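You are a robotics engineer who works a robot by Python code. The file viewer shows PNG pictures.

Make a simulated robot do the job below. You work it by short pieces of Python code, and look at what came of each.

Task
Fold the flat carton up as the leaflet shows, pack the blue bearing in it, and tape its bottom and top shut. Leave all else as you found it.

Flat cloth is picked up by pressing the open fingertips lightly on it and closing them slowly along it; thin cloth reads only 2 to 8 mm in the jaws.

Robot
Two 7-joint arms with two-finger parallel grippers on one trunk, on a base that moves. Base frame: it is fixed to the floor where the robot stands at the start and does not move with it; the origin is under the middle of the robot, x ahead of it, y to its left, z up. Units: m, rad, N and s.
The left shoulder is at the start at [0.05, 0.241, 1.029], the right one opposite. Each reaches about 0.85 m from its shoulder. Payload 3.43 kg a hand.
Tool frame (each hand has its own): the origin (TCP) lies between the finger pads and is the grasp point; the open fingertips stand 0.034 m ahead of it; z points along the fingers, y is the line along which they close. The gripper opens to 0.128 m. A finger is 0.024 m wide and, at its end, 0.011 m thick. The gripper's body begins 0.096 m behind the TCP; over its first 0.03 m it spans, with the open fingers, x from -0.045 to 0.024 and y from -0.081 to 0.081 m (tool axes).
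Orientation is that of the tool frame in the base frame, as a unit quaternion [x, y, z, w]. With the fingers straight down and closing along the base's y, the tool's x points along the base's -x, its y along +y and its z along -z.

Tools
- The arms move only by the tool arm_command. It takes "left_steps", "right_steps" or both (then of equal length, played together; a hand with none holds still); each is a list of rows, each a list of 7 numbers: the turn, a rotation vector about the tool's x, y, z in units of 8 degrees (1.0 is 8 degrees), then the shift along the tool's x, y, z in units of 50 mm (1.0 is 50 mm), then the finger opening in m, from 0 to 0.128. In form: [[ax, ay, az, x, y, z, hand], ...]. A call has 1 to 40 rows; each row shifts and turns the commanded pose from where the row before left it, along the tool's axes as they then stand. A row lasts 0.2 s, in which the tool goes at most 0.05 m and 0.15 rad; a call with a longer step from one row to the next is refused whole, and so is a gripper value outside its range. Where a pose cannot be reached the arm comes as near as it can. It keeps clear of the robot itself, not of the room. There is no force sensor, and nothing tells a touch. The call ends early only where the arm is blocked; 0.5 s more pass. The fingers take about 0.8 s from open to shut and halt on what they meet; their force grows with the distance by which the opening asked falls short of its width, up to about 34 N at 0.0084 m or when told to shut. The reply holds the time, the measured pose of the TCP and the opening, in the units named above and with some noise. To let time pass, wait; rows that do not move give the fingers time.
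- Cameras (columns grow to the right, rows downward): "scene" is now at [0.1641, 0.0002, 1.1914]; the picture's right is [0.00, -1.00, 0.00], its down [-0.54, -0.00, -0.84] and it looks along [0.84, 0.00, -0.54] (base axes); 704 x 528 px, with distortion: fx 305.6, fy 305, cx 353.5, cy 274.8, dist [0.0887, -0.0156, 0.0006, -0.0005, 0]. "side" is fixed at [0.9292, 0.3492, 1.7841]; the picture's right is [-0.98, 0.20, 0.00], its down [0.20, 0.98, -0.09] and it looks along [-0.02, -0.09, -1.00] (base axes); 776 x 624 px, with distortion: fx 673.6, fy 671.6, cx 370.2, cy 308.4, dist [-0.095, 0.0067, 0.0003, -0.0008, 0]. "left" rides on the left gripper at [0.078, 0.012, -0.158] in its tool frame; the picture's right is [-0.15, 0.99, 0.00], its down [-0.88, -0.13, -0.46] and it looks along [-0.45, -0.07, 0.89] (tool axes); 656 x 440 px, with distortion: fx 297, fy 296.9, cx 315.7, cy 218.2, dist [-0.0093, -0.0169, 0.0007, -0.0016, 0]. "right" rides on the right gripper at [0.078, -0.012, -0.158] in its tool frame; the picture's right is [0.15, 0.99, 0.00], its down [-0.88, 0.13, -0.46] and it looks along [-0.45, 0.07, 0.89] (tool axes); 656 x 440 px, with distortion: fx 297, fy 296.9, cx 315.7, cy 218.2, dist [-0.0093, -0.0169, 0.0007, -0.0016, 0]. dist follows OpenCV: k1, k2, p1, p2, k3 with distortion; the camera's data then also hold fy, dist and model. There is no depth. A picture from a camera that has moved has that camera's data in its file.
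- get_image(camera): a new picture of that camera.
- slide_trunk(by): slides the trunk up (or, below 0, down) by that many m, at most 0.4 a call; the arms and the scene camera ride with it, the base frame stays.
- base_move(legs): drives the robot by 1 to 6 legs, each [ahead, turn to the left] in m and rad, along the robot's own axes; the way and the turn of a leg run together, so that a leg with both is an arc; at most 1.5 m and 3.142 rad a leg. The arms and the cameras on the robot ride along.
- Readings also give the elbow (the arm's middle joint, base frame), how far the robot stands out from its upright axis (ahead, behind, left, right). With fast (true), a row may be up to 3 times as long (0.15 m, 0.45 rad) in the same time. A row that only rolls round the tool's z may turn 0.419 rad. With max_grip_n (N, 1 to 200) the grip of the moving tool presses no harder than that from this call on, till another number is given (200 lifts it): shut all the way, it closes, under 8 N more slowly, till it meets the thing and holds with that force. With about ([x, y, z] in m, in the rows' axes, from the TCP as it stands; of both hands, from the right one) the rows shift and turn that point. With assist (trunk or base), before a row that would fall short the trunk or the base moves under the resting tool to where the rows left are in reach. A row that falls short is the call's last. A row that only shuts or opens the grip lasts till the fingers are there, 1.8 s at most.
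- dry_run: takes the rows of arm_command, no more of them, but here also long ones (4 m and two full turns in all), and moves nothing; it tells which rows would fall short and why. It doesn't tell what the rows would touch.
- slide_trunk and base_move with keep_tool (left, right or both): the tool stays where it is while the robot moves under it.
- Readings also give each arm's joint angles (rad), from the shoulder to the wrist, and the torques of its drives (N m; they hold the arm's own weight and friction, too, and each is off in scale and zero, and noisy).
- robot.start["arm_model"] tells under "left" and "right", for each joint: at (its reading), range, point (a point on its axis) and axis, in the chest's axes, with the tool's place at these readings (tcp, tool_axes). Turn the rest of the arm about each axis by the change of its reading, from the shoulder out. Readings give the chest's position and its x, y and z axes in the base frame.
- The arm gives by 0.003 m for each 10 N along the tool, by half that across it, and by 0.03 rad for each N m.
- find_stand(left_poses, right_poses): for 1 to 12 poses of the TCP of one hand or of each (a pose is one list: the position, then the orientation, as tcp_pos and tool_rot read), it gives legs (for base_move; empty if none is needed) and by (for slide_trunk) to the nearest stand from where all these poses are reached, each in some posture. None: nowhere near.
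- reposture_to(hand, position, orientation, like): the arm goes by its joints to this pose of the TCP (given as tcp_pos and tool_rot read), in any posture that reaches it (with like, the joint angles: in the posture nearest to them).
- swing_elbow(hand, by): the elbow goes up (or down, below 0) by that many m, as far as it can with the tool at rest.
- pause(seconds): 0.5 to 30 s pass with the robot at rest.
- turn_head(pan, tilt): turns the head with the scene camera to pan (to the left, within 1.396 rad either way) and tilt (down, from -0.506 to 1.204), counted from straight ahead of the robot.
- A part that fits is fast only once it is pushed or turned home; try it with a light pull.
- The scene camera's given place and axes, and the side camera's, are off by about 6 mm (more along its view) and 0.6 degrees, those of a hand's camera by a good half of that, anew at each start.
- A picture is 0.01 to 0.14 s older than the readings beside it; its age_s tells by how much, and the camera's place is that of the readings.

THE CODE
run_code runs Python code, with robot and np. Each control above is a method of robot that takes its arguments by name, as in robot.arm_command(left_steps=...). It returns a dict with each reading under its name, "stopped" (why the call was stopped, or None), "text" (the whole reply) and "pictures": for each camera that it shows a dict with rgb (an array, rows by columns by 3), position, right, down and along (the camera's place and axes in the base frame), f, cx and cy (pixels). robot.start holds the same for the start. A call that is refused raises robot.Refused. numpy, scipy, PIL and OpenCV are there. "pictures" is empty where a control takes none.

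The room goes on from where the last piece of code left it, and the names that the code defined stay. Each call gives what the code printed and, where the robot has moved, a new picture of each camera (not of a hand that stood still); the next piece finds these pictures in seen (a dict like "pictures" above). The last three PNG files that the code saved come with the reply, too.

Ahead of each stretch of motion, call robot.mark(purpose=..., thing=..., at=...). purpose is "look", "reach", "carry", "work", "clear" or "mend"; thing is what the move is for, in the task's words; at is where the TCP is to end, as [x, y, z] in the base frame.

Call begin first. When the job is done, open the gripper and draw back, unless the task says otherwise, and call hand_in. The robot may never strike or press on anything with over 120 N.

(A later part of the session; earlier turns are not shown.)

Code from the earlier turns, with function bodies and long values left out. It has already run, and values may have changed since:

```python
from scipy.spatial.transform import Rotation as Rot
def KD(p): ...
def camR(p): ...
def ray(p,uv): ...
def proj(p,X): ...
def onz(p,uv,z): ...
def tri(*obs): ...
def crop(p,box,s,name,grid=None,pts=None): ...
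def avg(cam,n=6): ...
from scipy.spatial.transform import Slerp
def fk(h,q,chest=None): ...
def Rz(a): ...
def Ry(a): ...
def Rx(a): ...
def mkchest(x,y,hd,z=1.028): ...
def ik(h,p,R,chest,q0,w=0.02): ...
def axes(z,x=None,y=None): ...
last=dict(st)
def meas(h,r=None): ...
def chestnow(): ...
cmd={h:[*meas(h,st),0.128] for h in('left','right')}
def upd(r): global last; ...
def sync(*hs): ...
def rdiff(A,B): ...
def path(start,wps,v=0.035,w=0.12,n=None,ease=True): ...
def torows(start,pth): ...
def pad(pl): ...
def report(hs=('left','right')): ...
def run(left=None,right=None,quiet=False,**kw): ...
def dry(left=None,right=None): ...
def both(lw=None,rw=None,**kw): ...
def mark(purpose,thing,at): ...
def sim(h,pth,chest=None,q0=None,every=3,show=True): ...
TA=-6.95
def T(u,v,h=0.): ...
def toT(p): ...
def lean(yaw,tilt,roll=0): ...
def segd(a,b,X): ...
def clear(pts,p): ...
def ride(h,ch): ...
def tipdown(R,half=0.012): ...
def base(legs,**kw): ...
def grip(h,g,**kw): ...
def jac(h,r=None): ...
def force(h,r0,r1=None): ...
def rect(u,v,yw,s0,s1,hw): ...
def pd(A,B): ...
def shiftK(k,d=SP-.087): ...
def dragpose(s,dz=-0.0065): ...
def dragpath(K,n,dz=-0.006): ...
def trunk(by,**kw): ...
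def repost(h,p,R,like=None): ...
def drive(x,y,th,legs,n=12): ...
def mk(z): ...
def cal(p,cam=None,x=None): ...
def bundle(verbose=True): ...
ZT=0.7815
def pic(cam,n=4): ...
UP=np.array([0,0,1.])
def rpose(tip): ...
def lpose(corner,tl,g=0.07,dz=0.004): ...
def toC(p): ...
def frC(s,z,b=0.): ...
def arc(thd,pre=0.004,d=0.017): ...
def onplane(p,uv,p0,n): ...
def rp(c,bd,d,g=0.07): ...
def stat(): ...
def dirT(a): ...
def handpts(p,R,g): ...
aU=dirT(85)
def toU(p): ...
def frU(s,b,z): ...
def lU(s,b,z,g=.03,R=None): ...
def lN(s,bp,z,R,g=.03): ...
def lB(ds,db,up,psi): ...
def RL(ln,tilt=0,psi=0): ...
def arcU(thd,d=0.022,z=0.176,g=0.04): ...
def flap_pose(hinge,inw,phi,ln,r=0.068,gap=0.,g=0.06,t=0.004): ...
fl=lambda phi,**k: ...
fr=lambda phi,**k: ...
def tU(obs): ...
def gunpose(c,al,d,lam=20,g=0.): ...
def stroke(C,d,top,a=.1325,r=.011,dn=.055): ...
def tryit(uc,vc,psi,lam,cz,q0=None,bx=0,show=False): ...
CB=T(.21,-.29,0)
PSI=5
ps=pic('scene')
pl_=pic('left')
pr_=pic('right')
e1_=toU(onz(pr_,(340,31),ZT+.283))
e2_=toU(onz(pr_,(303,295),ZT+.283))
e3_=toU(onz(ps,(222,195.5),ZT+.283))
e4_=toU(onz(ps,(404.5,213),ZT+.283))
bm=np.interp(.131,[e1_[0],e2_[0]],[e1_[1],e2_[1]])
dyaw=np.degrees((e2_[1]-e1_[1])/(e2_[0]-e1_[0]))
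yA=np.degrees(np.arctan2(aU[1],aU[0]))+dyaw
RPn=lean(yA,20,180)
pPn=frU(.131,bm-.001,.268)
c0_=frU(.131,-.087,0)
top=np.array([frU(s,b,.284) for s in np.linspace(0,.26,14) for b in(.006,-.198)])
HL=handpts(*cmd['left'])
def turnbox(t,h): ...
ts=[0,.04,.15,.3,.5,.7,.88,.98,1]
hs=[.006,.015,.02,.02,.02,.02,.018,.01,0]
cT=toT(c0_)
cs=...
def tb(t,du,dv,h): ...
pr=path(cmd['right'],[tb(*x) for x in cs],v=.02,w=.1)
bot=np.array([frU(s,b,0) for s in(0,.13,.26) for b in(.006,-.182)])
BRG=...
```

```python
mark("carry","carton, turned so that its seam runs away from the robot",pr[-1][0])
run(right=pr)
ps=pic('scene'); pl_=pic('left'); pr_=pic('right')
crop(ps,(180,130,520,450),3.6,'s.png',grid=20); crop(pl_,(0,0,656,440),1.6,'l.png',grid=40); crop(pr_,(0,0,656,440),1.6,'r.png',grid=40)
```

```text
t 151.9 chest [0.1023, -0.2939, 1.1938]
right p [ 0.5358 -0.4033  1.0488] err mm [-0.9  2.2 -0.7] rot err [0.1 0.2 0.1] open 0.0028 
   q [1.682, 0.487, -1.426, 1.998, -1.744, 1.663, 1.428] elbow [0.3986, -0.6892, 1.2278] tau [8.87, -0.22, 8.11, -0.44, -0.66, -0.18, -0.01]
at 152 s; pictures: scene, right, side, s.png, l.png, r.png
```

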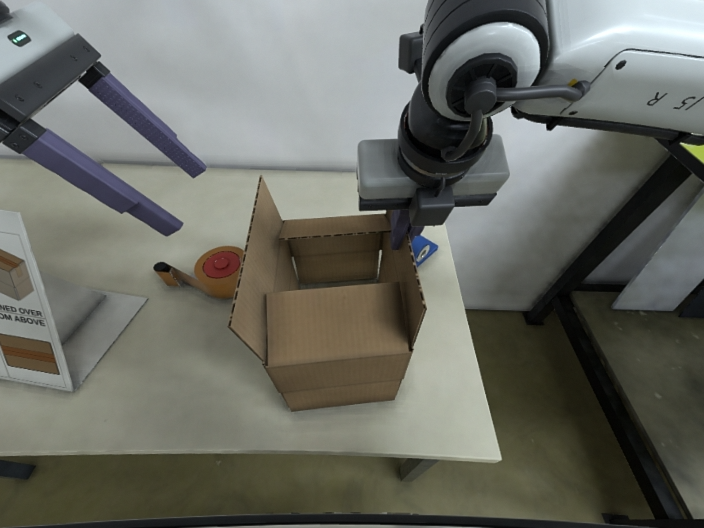

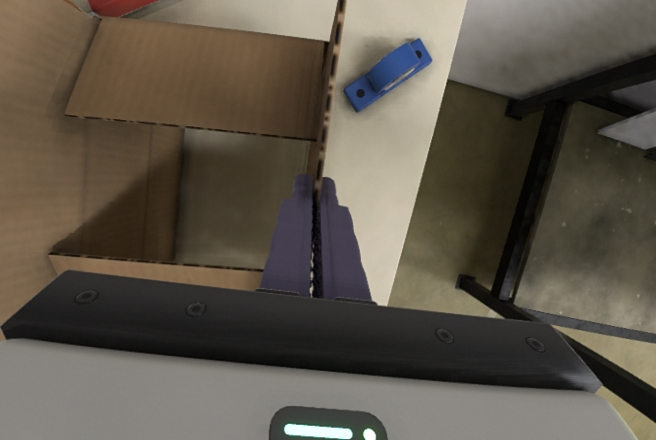

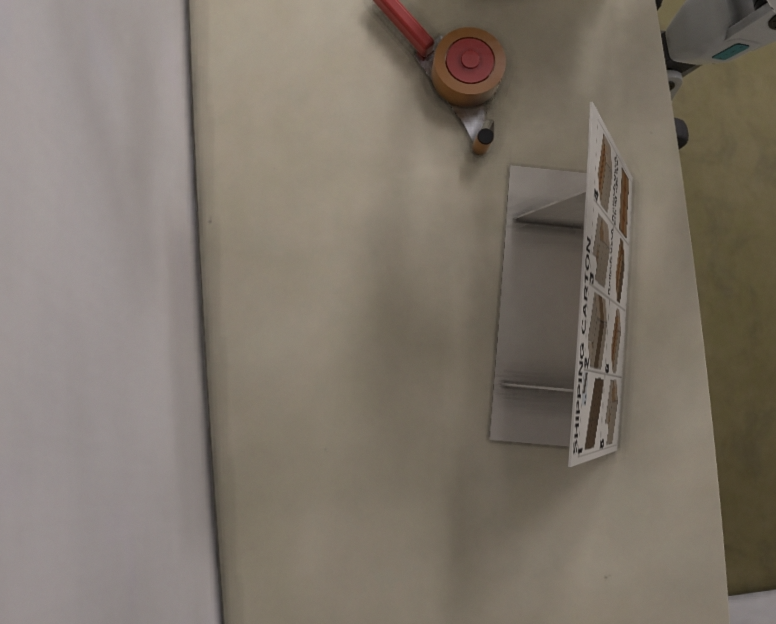

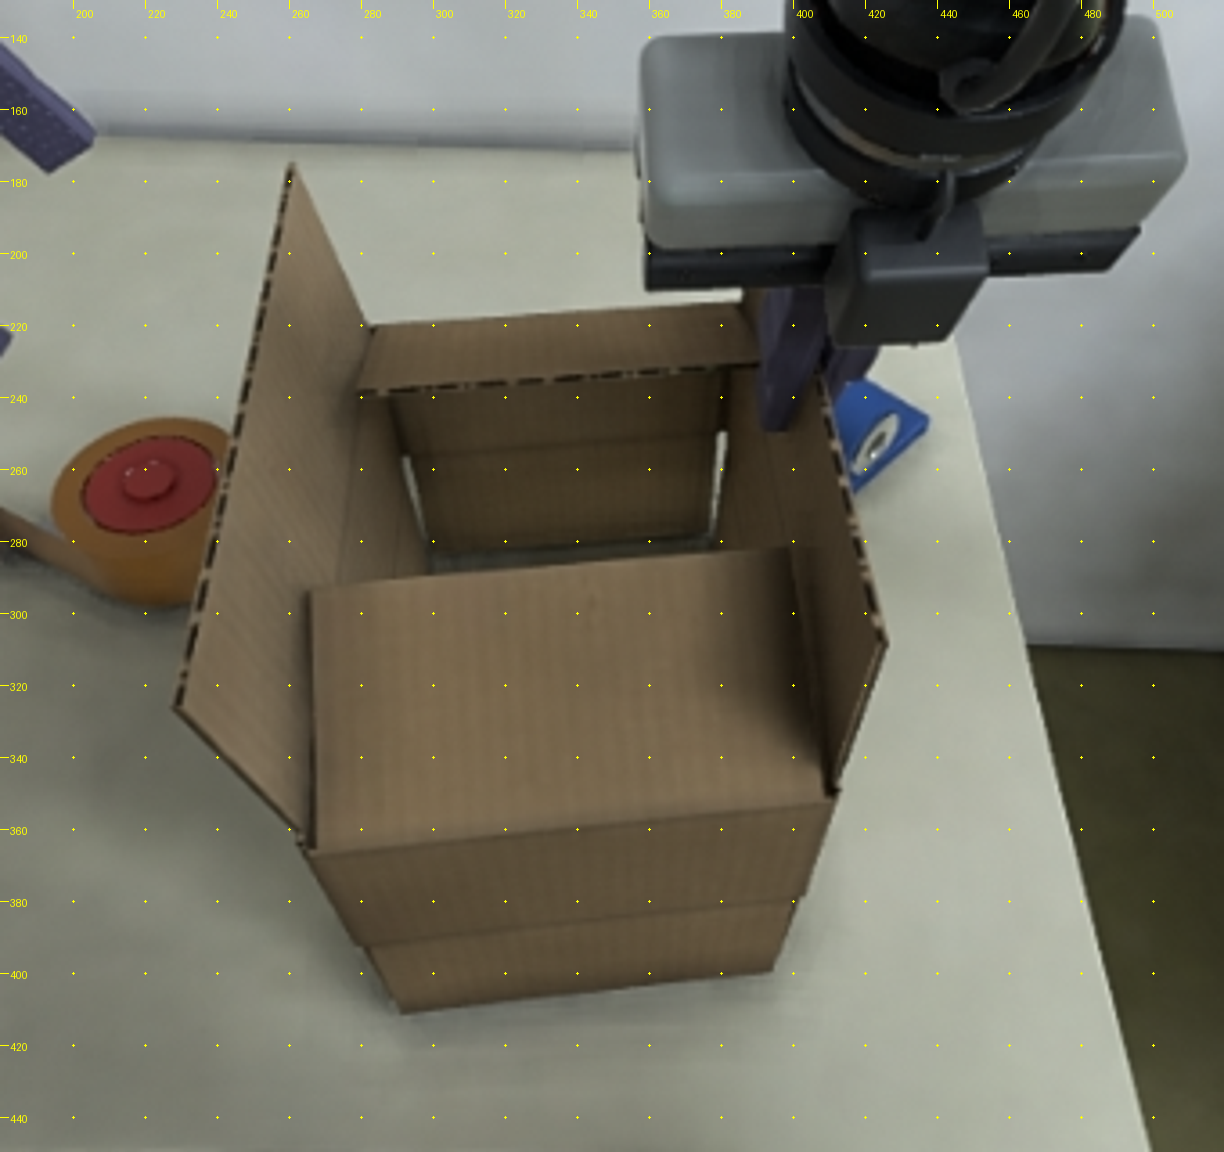

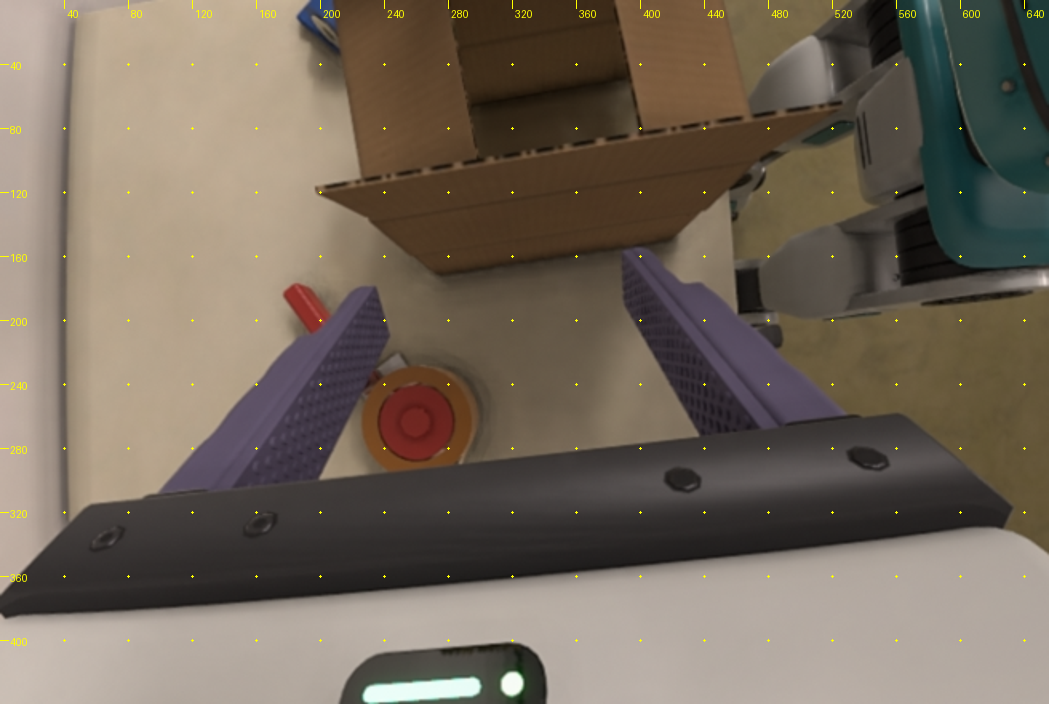

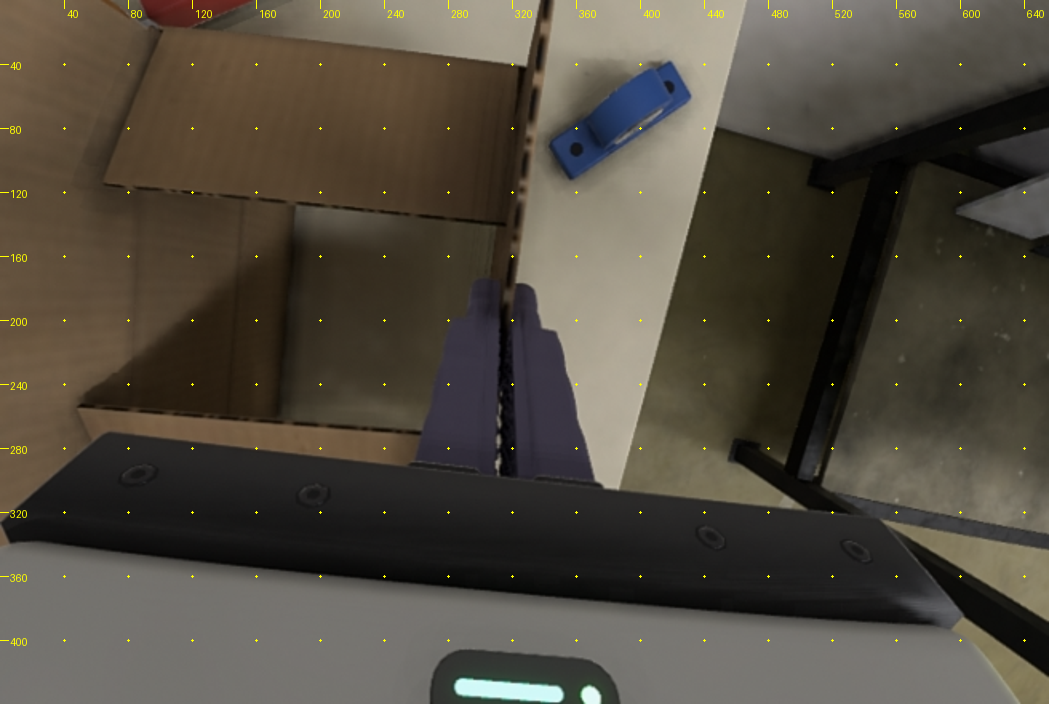

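```python
BC=CB.copy(); BY=TA+PSI
def frB(x,y,z): return BC+Rz(BY)@np.array([x,y,z],float)
def toB(p): return Rz(-BY)@(np.array(p)-BC)
def tB(*obs):
    p,e=tri(*obs); return np.round(toB(p),4),e
oB=lambda p,uv,z: np.round(toB(onz(p,uv,ZT+z)),4)
print('L flap far top',tB((ps,(260.5,175)),(pl_,(197.5,117))),oB(ps,(260.5,175),.283),oB(pl_,(197.5,117),.283))
print('L flap near top',tB((ps,(228.5,326)),(pl_,(528,65))),oB(ps,(228.5,326),.283),oB(pl_,(528,65),.283))
print('R flap near top',oB(ps,(425.5,308),.284))
print('near wall top L,R',oB(ps,(263,364.5),.194),oB(ps,(412.5,349),.194))
print('near bottom L,R',oB(ps,(291,411),0.003),oB(ps,(394,399),0.003))
print('far wall top L',tB((ps,(282.5,220)),(pr_,(101,17))),'R',tB((ps,(386,213.5)),(pr_,(326,41))))
print('far minor tip L',tB((ps,(279,238)),(pr_,(65,114))),'near minor tip L',tB((ps,(266,293.5)),(pr_,(49,254))))
print('left wall bottom',oB(pl_,(276,171),0),oB(pl_,(420,149),0))
print('right tcp',toB(meas('right')[0]))
```

```text
L flap far top (array([0.1167, 0.1074, 0.2823]), [0.0025, 0.0025]) [0.1122 0.1081 0.283 ] [0.1183 0.1054 0.283 ]
L flap near top (array([-0.1386,  0.1066,  0.2821]), [0.0005, 0.0005]) [-0.1394  0.1066  0.283 ] [-0.1377  0.1066  0.283 ]
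R flap near top [-0.1306 -0.0886  0.284 ]
near wall top L,R [-0.1427  0.0931  0.194 ] [-0.1335 -0.0885  0.194 ]
near bottom L,R [-0.1442  0.0886  0.003 ] [-0.1354 -0.0851  0.003 ]
far wall top L (array([0.1285, 0.0961, 0.1817]), [0.0001, 0.0001]) R (array([ 0.1349, -0.0876,  0.1841]), [0.0019, 0.0019])
far minor tip L (array([0.0436, 0.0879, 0.2216]), [0.001, 0.001]) near minor tip L (array([-0.0582,  0.0953,  0.2219]), [0.0012, 0.0012])
left wall bottom [0.1138 0.0944 0.    ] [-0.1349  0.094   0.    ]
right tcp [ 0.0005 -0.0901  0.2673]
at 152 s; pictures: none, as the robot has not moved
```

```python
dB=Rz(BY)[:,0].copy(); yB=Rz(BY)[:,1].copy()
ML=lambda phi,**k: flap_pose(frB(.04,.092,.192),-yB,phi,30,g=.1,**k)
MR=lambda phi,**k: flap_pose(frB(.065,-.088,.192),yB,phi,87,g=.04,**k)
p0,R0,_=cmd['right']; pe,Re,_=MR(0,gap=.012)
sl=Slerp([0,1],Rot.from_matrix([R0,Re])); Rt=lambda t: sl(t).as_matrix()
grip('right',.03,quiet=True) if False else None
rw=[[p0+UP*.03,R0,.03],[frB(.008,-.095,.335),Rt(.08),.035],[frB(.03,-.135,.335),Rt(.35),.04],[frB(.055,-.16,.295),Rt(.75),.04],[pe,Re,.04]]
lw=[[frB(.035,.16,.315),None,None],ML(-9,gap=.012)]
pl=both(lw,rw,v=.03,w=.125)
Hb=lambda p,R,g: np.array([toB(x) for x in handpts(p,R,g)])
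for p,R,g in pl['right']:
    H=Hb(p,R,g); m=H[:,2]<.292; print(np.round(toB(p),3),'ymax below top',np.round(H[m,1].max(),3) if m.any() else None)
o=sim('right',pl['right']+[MR(x) for x in(20,45,70,90)]+[MR(90,r=.112)],every=3)
o=sim('left',pl['left']+[ML(x) for x in(20,45,70,90)],every=6)
dry(**pl)
```

```text
[ 0.002 -0.092  0.278] ymax below top -0.076
[ 0.002 -0.092  0.304] ymax below top -0.065
[ 0.007 -0.095  0.335] ymax below top None
[ 0.013 -0.101  0.335] ymax below top None
[ 0.018 -0.112  0.335] ymax below top None
[ 0.024 -0.124  0.335] ymax below top None
[ 0.029 -0.133  0.335] ymax below top None
[ 0.034 -0.14   0.334] ymax below top None
[ 0.038 -0.145  0.33 ] ymax below top -0.148
[ 0.042 -0.151  0.323] ymax below top -0.148
[ 0.046 -0.155  0.315] ymax below top -0.147
[ 0.05  -0.158  0.306] ymax below top -0.116
[ 0.054 -0.16   0.298] ymax below top -0.118
[ 0.057 -0.159  0.29 ] ymax below top -0.118
[ 0.06  -0.156  0.282] ymax below top -0.112
[ 0.062 -0.15   0.273] ymax below top -0.109
[ 0.064 -0.144  0.265] ymax below top -0.105
[ 0.065 -0.141  0.262] ymax below top -0.103
0 [ 1.7   0.49 -1.41  2.   -1.73  1.68  1.42] err 0.000 0.00 elbow [ 0.4  -0.69  1.23] wrist [ 0.46 -0.4   1.28]
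3 [ 1.71  0.65 -1.28  2.06 -1.7   1.56  1.18] err 0.000 0.00 elbow [ 0.37 -0.73  1.24] wrist [ 0.44 -0.46  1.32]
6 [ 1.53  0.96 -1.18  2.14 -1.67  1.19  0.73] err 0.000 0.00 elbow [ 0.3  -0.8   1.19] wrist [ 0.44 -0.55  1.29]
9 [ 1.28  1.13 -1.1   2.06 -1.39  0.83  0.08] err 0.000 0.00 elbow [ 0.25 -0.82  1.16] wrist [ 0.46 -0.63  1.23]
12 [ 0.95  1.08 -0.9   1.83 -0.91  0.83 -0.76] err 0.000 0.00 elbow [ 0.24 -0.82  1.11] wrist [ 0.51 -0.68  1.16]
15 [ 0.82  0.84 -0.77  1.49 -0.69  1.14 -1.3 ] err 0.000 0.00 elbow [ 0.28 -0.78  1.06] wrist [ 0.56 -0.7   1.08]
18 [ 0.82  0.69 -0.79  1.37 -0.69  1.21 -1.44] err 0.000 0.00 elbow [ 0.3  -0.74  1.03] wrist [ 0.59 -0.66  1.05]
21 [ 0.77  0.57 -0.84  1.32 -0.75  1.13 -1.52] err 0.000 0.00 elbow [ 0.31 -0.71  1.01] wrist [ 0.59 -0.61  1.  ]
22 [ 0.79  0.5  -0.88  1.34 -0.79  1.05 -1.49] err 0.000 0.00 elbow [ 0.32 -0.69  1.  ] wrist [ 0.59 -0.56  1.  ]
0 [ 1.49  1.   -1.05  1.72 -1.18  1.63 -0.7 ] err 0.000 0.00 elbow [0.38 0.18 1.19] wrist [ 0.58 -0.01  1.32]
6 [ 1.48  0.96 -1.07  1.74 -1.21  1.59 -0.66] err 0.000 0.00 elbow [0.39 0.17 1.19] wrist [ 0.58 -0.03  1.31]
12 [ 1.45  0.93 -1.09  1.75 -1.24  1.54 -0.65] err 0.000 0.00 elbow [0.39 0.16 1.18] wrist [ 0.58 -0.04  1.29]
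18 [ 1.45  0.8  -1.14  1.75 -1.31  1.48 -0.55] err 0.000 0.00 elbow [0.42 0.13 1.17] wrist [ 0.59 -0.1   1.28]
21 [ 1.37  0.69 -1.22  1.75 -1.45  1.35 -0.48] err 0.000 0.00 elbow [0.44 0.1  1.15] wrist [ 0.58 -0.15  1.22]
dry 18 rows: every row is in reach
at 152 s; pictures: scene, side
```

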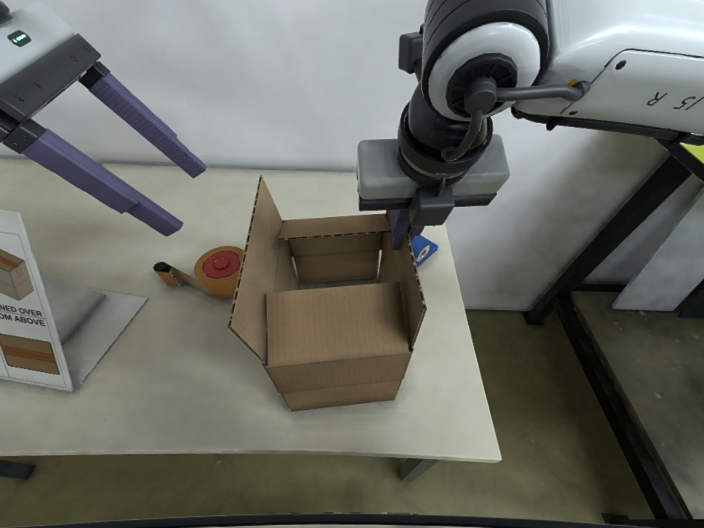

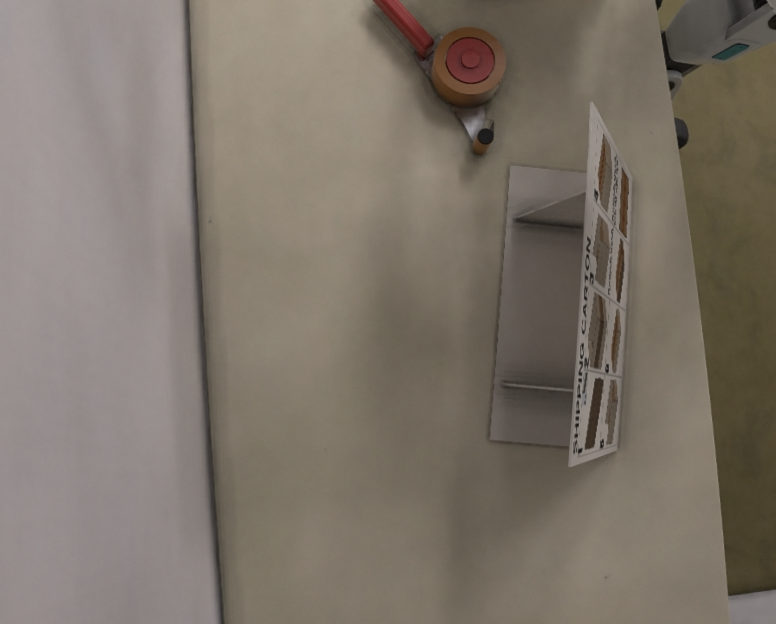

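```python
mark("reach","outsides of the two long bottom flaps",MR(0)[0])
grip('right',.03,quiet=True)
rw=[[frB(.004,-.092,.315),Rt(.02),.032],[frB(.012,-.103,.337),Rt(.12),.035],[frB(.032,-.138,.333),Rt(.38),.04],[frB(.055,-.16,.295),Rt(.75),.04],[pe,Re,.04]]
pl=both(lw,rw,v=.03,w=.13)
run(**pl)
ps=pic('scene'); pl_=pic('left'); pr_=pic('right')
crop(ps,(140,130,560,450),2.8,'s.png',grid=20); crop(pl_,(0,0,656,440),1.6,'l.png',grid=40); crop(pr_,(0,0,656,440),1.6,'r.png',grid=40)
```

```text
t 156.9 chest [0.1024, -0.2938, 1.1933]
left p [ 0.584  -0.1684  1.0678] err mm [ 0.6 -1.2  0.2] rot err [-0.   0.  -0.5] open 0.0996 
   q [1.44, 0.927, -1.14, 1.749, -1.257, 1.499, -0.67] elbow [0.3964, 0.1592, 1.1736] tau [8.68, 2.31, 6.33, -0.35, 0.43, -0.43, -0.06]
right p [ 0.5977 -0.4545  1.0414] err mm [-0.8  1.5 -2. ] rot err [0.1 0.2 0.1] open 0.0397 
   q [0.846, 0.742, -0.81, 1.328, -0.625, 1.271, -1.48] elbow [0.2977, -0.7532, 1.0448] tau [9.83, 2.49, 7.52, 3.39, 1.51, -0.1, -0.1]
at 157 s; pictures: scene, right, left, side, s.png, l.png, r.png
```

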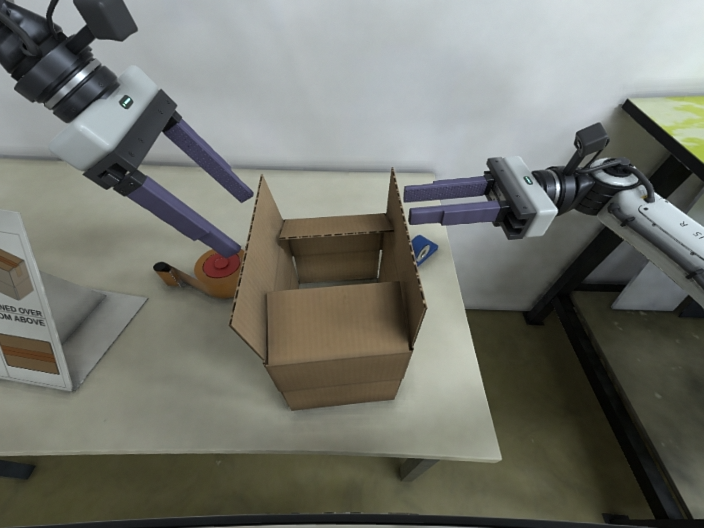

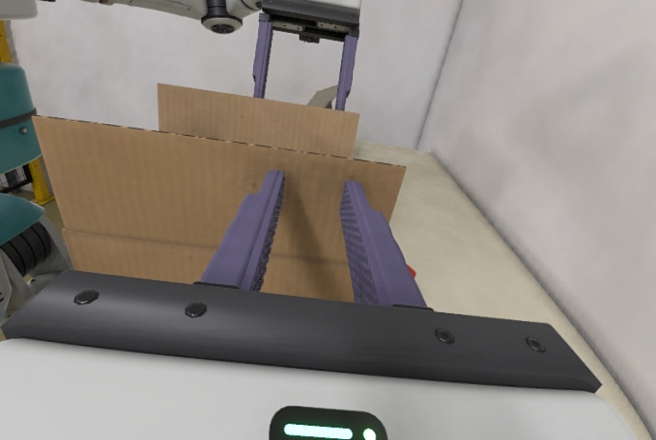

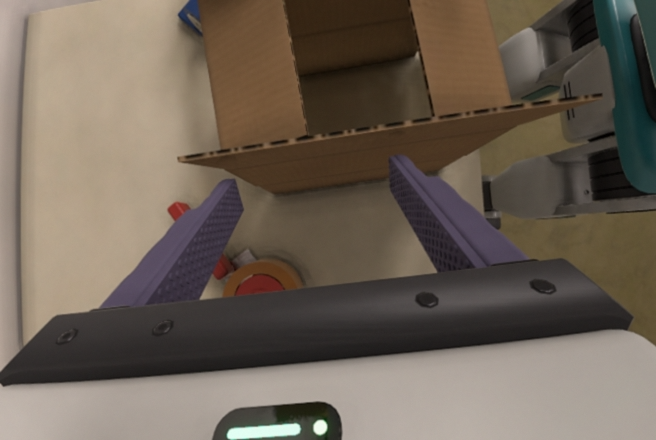

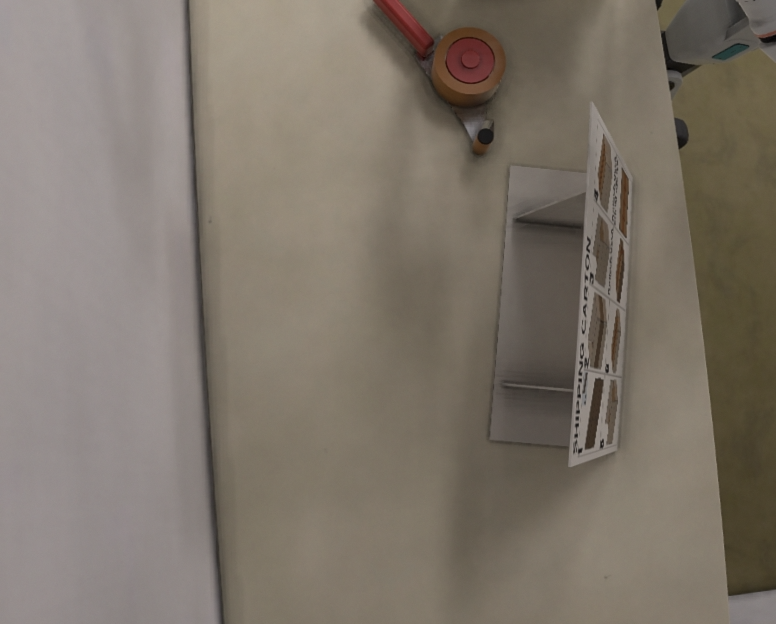

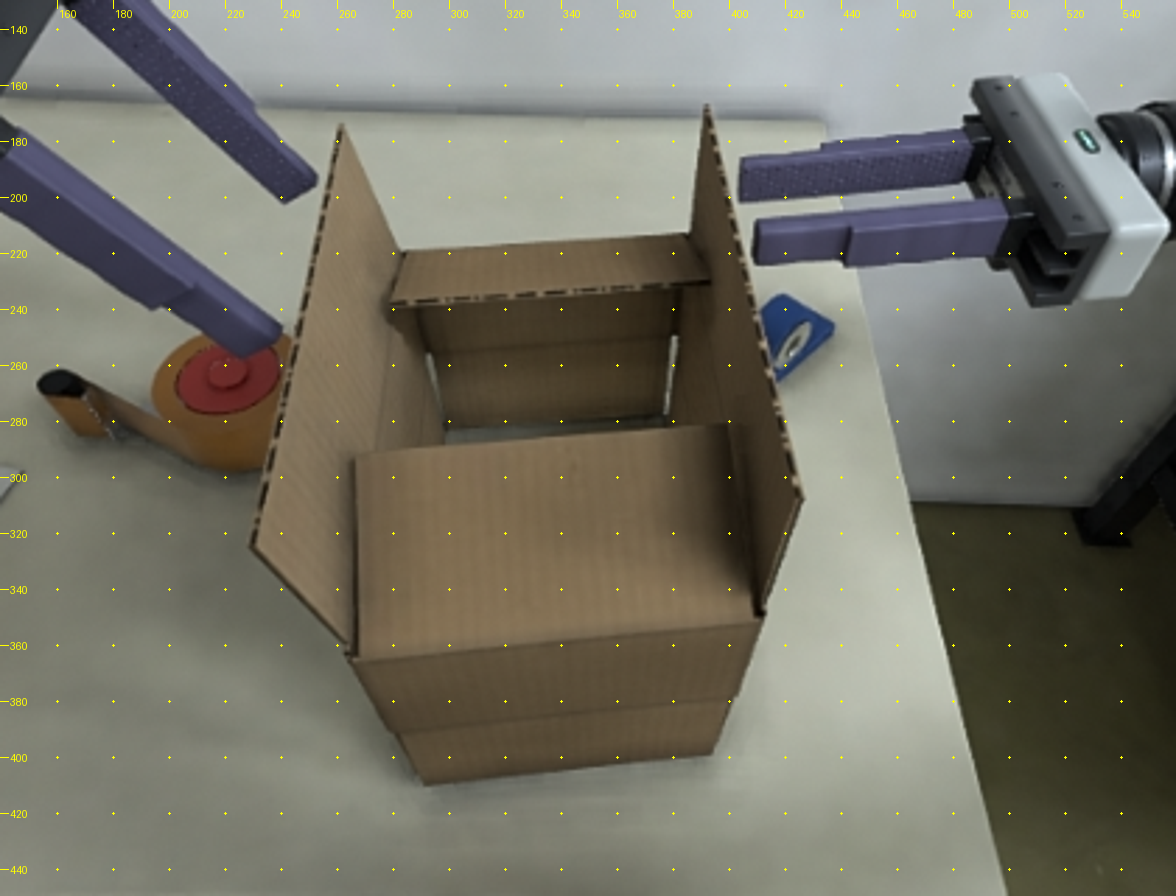

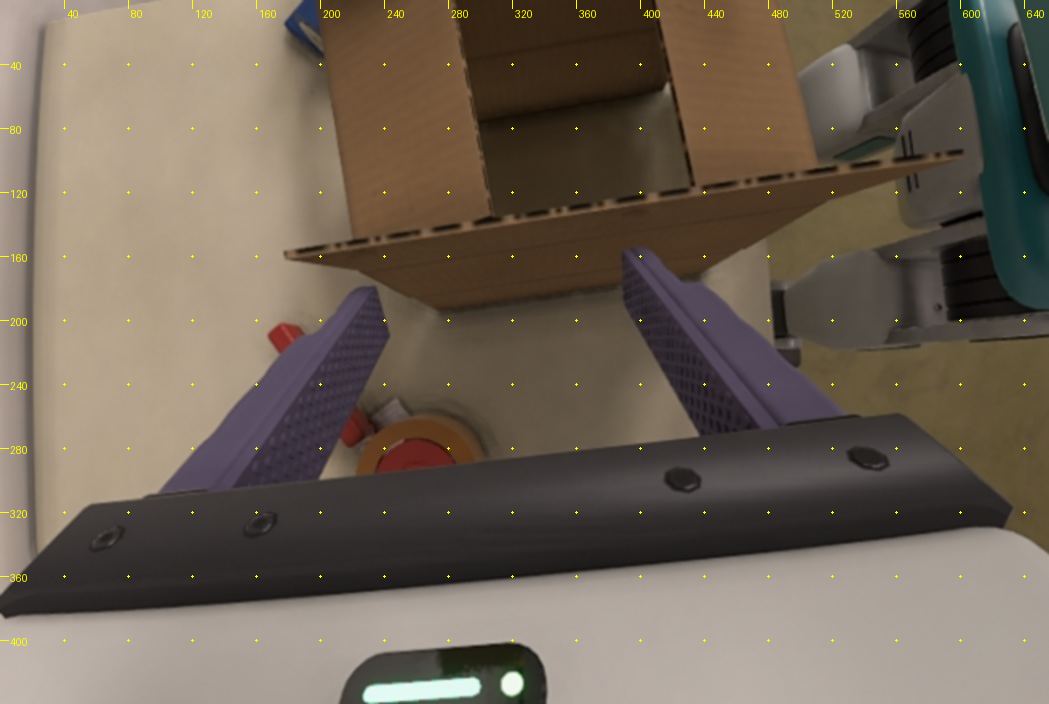

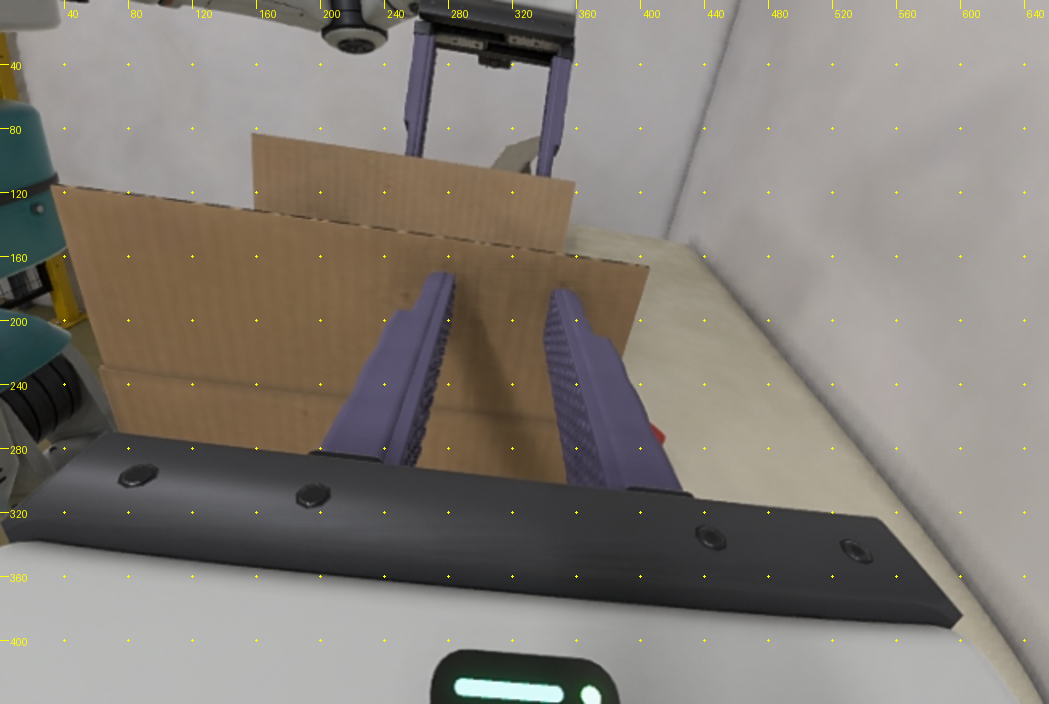

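```python
mark("work","fold the two long bottom flaps of the carton shut",MR(90)[0])
r0=last
run(left=[ML(-9,gap=.005),ML(-5),ML(3),ML(11),ML(18),ML(21)],right=[MR(0,gap=.005),MR(1),MR(5),MR(11),MR(18),MR(21)])
print(Rz(-BY)@force('left',r0),Rz(-BY)@force('right',r0))
ps=pic('scene'); pl_=pic('left')
crop(ps,(200,130,500,430),3.8,'s.png',grid=20); crop(pl_,(0,0,656,440),1.6,'l.png',grid=40)
```

```text
t 158.4 chest [0.1005, -0.2952, 1.1918]
left p [ 0.584  -0.204   1.0745] err mm [ 2.4 14.3  2.2] rot err [2.1 0.  0.6] open 0.0996 
   q [1.48, 0.817, -1.161, 1.735, -1.309, 1.51, -0.557] elbow [0.4179, 0.1339, 1.1828] tau [8.43, -13.86, 7.59, 3.42, 5.2, -6.46, -0.1]
right p [ 0.6003 -0.4369  1.0451] err mm [  0.6 -14.7   3.5] rot err [-0.7  0.2  0.2] open 0.0397 
   q [0.86, 0.714, -0.824, 1.342, -0.653, 1.237, -1.454] elbow [0.302, -0.7491, 1.0432] tau [8.27, -10.24, 0.52, 9.3, 0.92, -1.37, -0.03]
[ 2.2159 36.574   0.7654] [ -5.0989 -31.6087   4.8019]
at 158 s; pictures: scene, right, left, side, s.png, l.png
```

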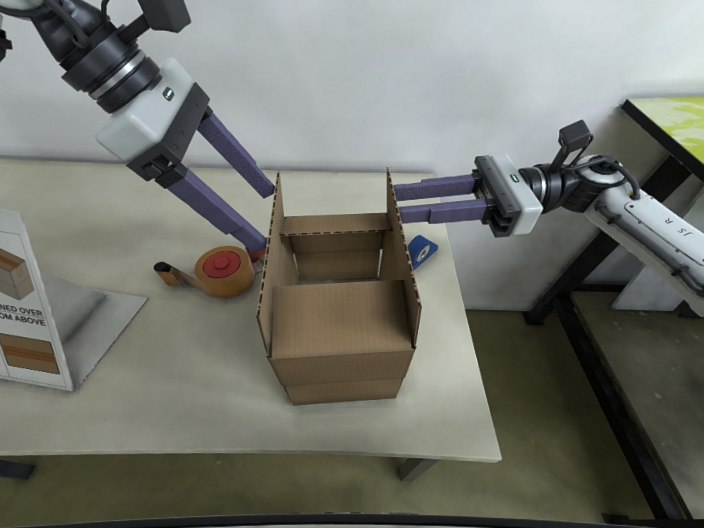

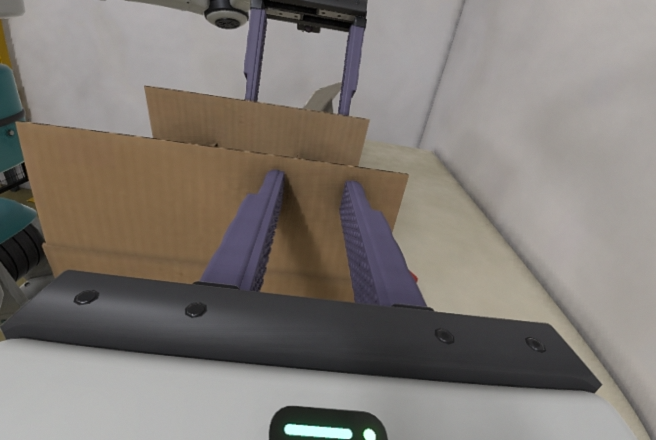

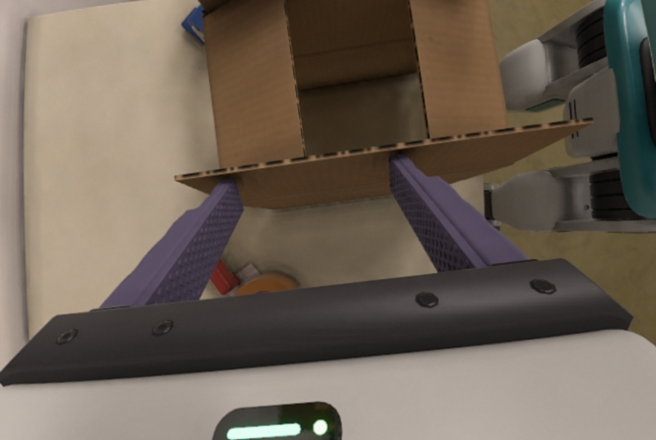

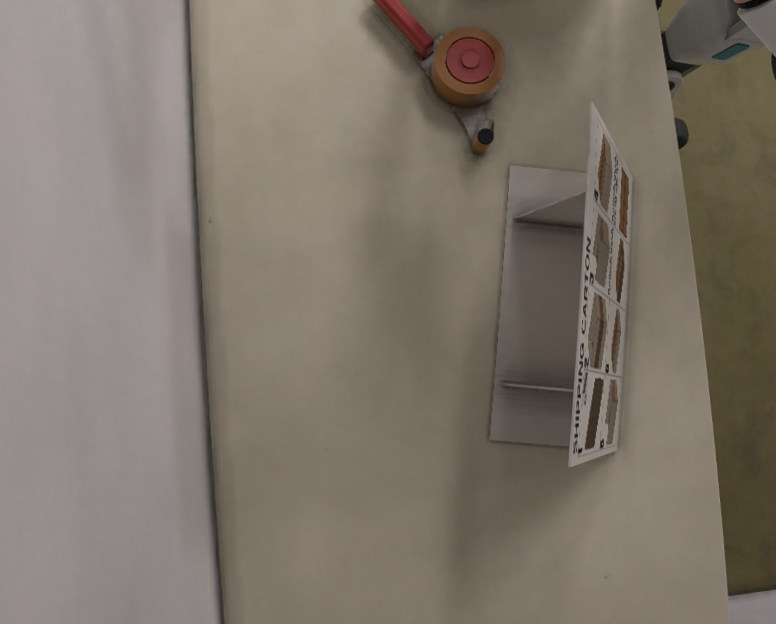

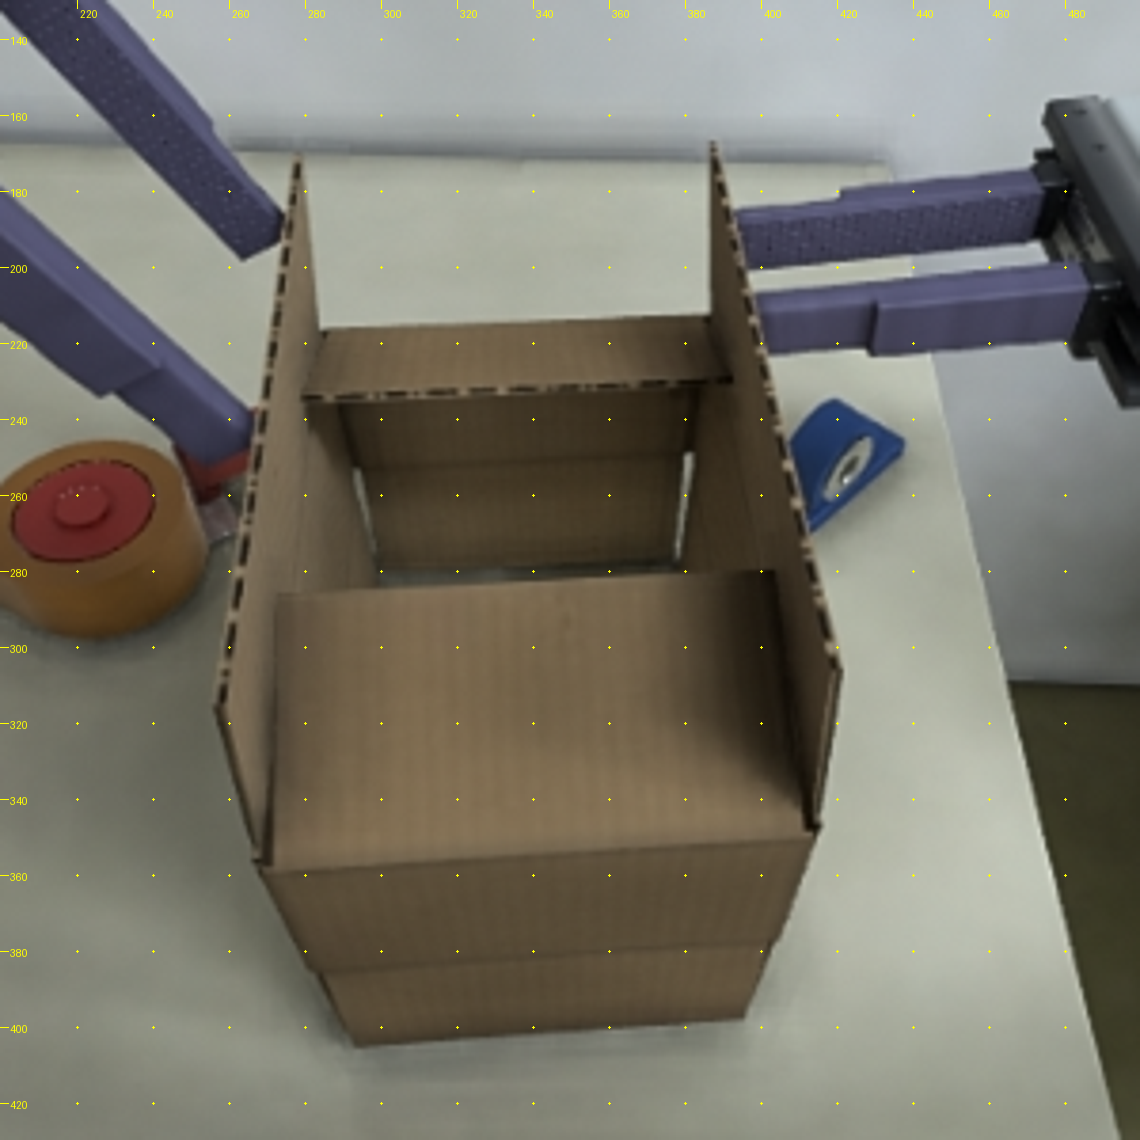

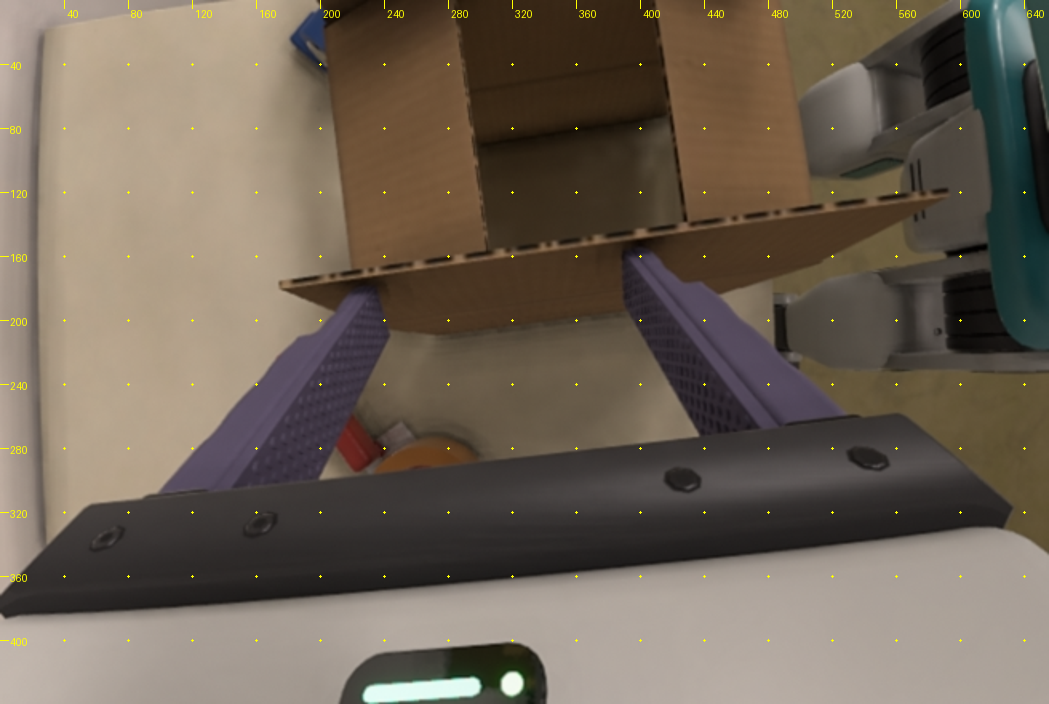

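```python
print('tips scene',oB(ps,(272,286),.226),oB(ps,(403.5,280),.226),oB(ps,(280,234),.226),oB(ps,(392,229),.226))
print('tips left cam',oB(pl_,(304,156),.226),oB(pl_,(288,10),.226),oB(pl_,(429,139),.226),oB(pl_,(411,5),.226))
print('wall top',oB(ps,(266.5,356),.194),oB(ps,(415,347),.194))
RM=lean(BY-90,15,180)
PM=lambda z,x=0.,y=.012: [frB(x,y,z)-RM[:,2]*.036,RM,.125]
lw=[ML(5),ML(-6,gap=.006),[frB(.03,.125,.335),lean(BY-90,26,180),.11],[frB(.01,.06,.338),lean(BY-90,19,180),.12],PM(.25)]
pl=dict(left=path(cmd['left'],lw,v=.03),right=path(cmd['right'],[MR(5),MR(0,gap=.004,r=.074)],n=3))
for p,R,g in pl['left']:
    H=Hb(p,R,g); m=(H[:,2]<.29); print(np.round(toB(p),3),np.round(H[m,1].min(),3) if m.any() else None,np.round(H[m,1].max(),3) if m.any() else None)
dry(**pl)
```

```text
tips scene [-0.0511  0.0869  0.226 ] [-0.0505 -0.0865  0.226 ] [0.0461 0.0854 0.226 ] [ 0.0484 -0.0844  0.226 ]
tips left cam [0.0499 0.0669 0.226 ] [ 0.0481 -0.0546  0.226 ] [-0.0502  0.067   0.226 ] [-0.0505 -0.0421  0.226 ]
wall top [-0.1329  0.0905  0.194 ] [-0.1316 -0.0919  0.194 ]
[0.04  0.106 0.292] 0.077 0.111
[0.04  0.131 0.29 ] 0.102 0.136
[0.038 0.136 0.301] 0.108 0.141
[0.031 0.127 0.333] None None
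[0.024 0.109 0.337] None None
[0.015 0.078 0.338] None None
[0.009 0.055 0.337] None None
[0.004 0.037 0.321] 0.015 0.038
[0.001 0.025 0.296] 0.004 0.034
[-0.     0.021  0.285] 0.0 0.03
dry 10 rows: every row is in reach
at 158 s; pictures: scene, side
```

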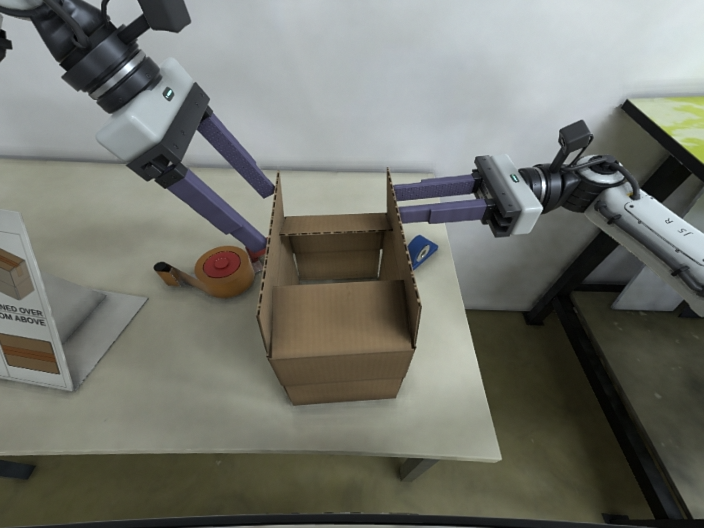

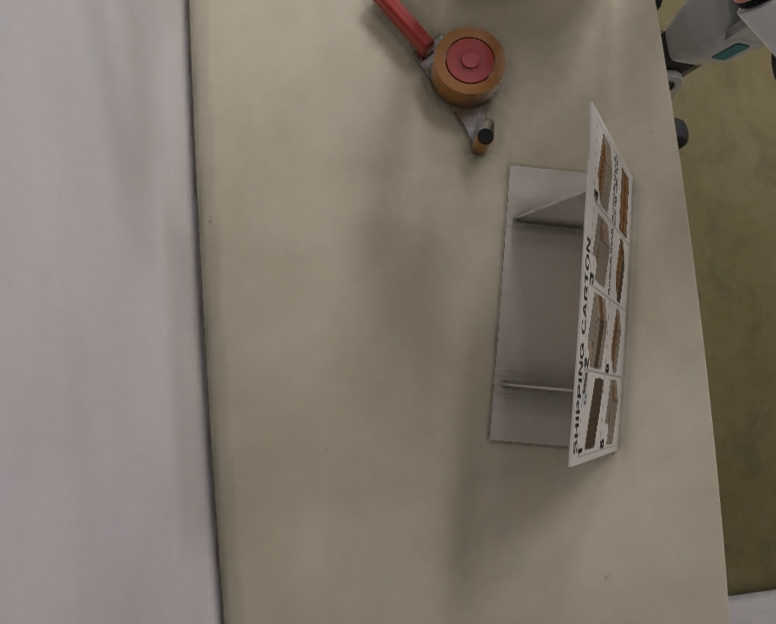

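```python
l1=[ML(14),ML(5),ML(-4,gap=.004)]
l2=path(l1[-1],[[frB(.036,.136,.305),lean(BY-90,29,180),.104],[frB(.028,.118,.337),lean(BY-90,25,180),.11],[frB(.01,.06,.338),lean(BY-90,19,180),.12],PM(.25,x=-.001)],v=.03)
mark("mend","hold the two short flaps down, as the long flaps jammed on them",PM(.18)[0])
run(left=l1+l2,right=[MR(14),MR(5),MR(0,gap=.002,r=.072),MR(0,gap=.003,r=.074)])
ps=pic('scene'); pl_=pic('left')
crop(ps,(200,130,500,430),3.8,'s.png',grid=20); crop(pl_,(0,0,656,440),1.6,'l.png',grid=40)
```

```text
t 161.1 chest [0.1014, -0.2941, 1.1927]
left p [ 0.5382 -0.2928  1.0656] err mm [ 0.1 -0.9 -0.7] rot err [-0.  -0.2  0.2] open 0.1227 
   q [1.616, 0.503, -1.302, 1.77, -1.415, 1.593, -0.215] elbow [0.4653, 0.0473, 1.2098] tau [8.97, 1.76, 6.76, -0.63, 0.14, -0.34, -0.1]
right p [ 0.5994 -0.4452  1.0493] err mm [ 0.5  1.8 -0.1] rot err [0.1 0.2 0.1] open 0.0397 
   q [0.855, 0.73, -0.808, 1.351, -0.639, 1.246, -1.452] elbow [0.3013, -0.7508, 1.0431] tau [9.13, 2.82, 7.73, 3.09, 1.5, -0.25, -0.06]
at 161 s; pictures: scene, right, left, side, s.png, l.png
```

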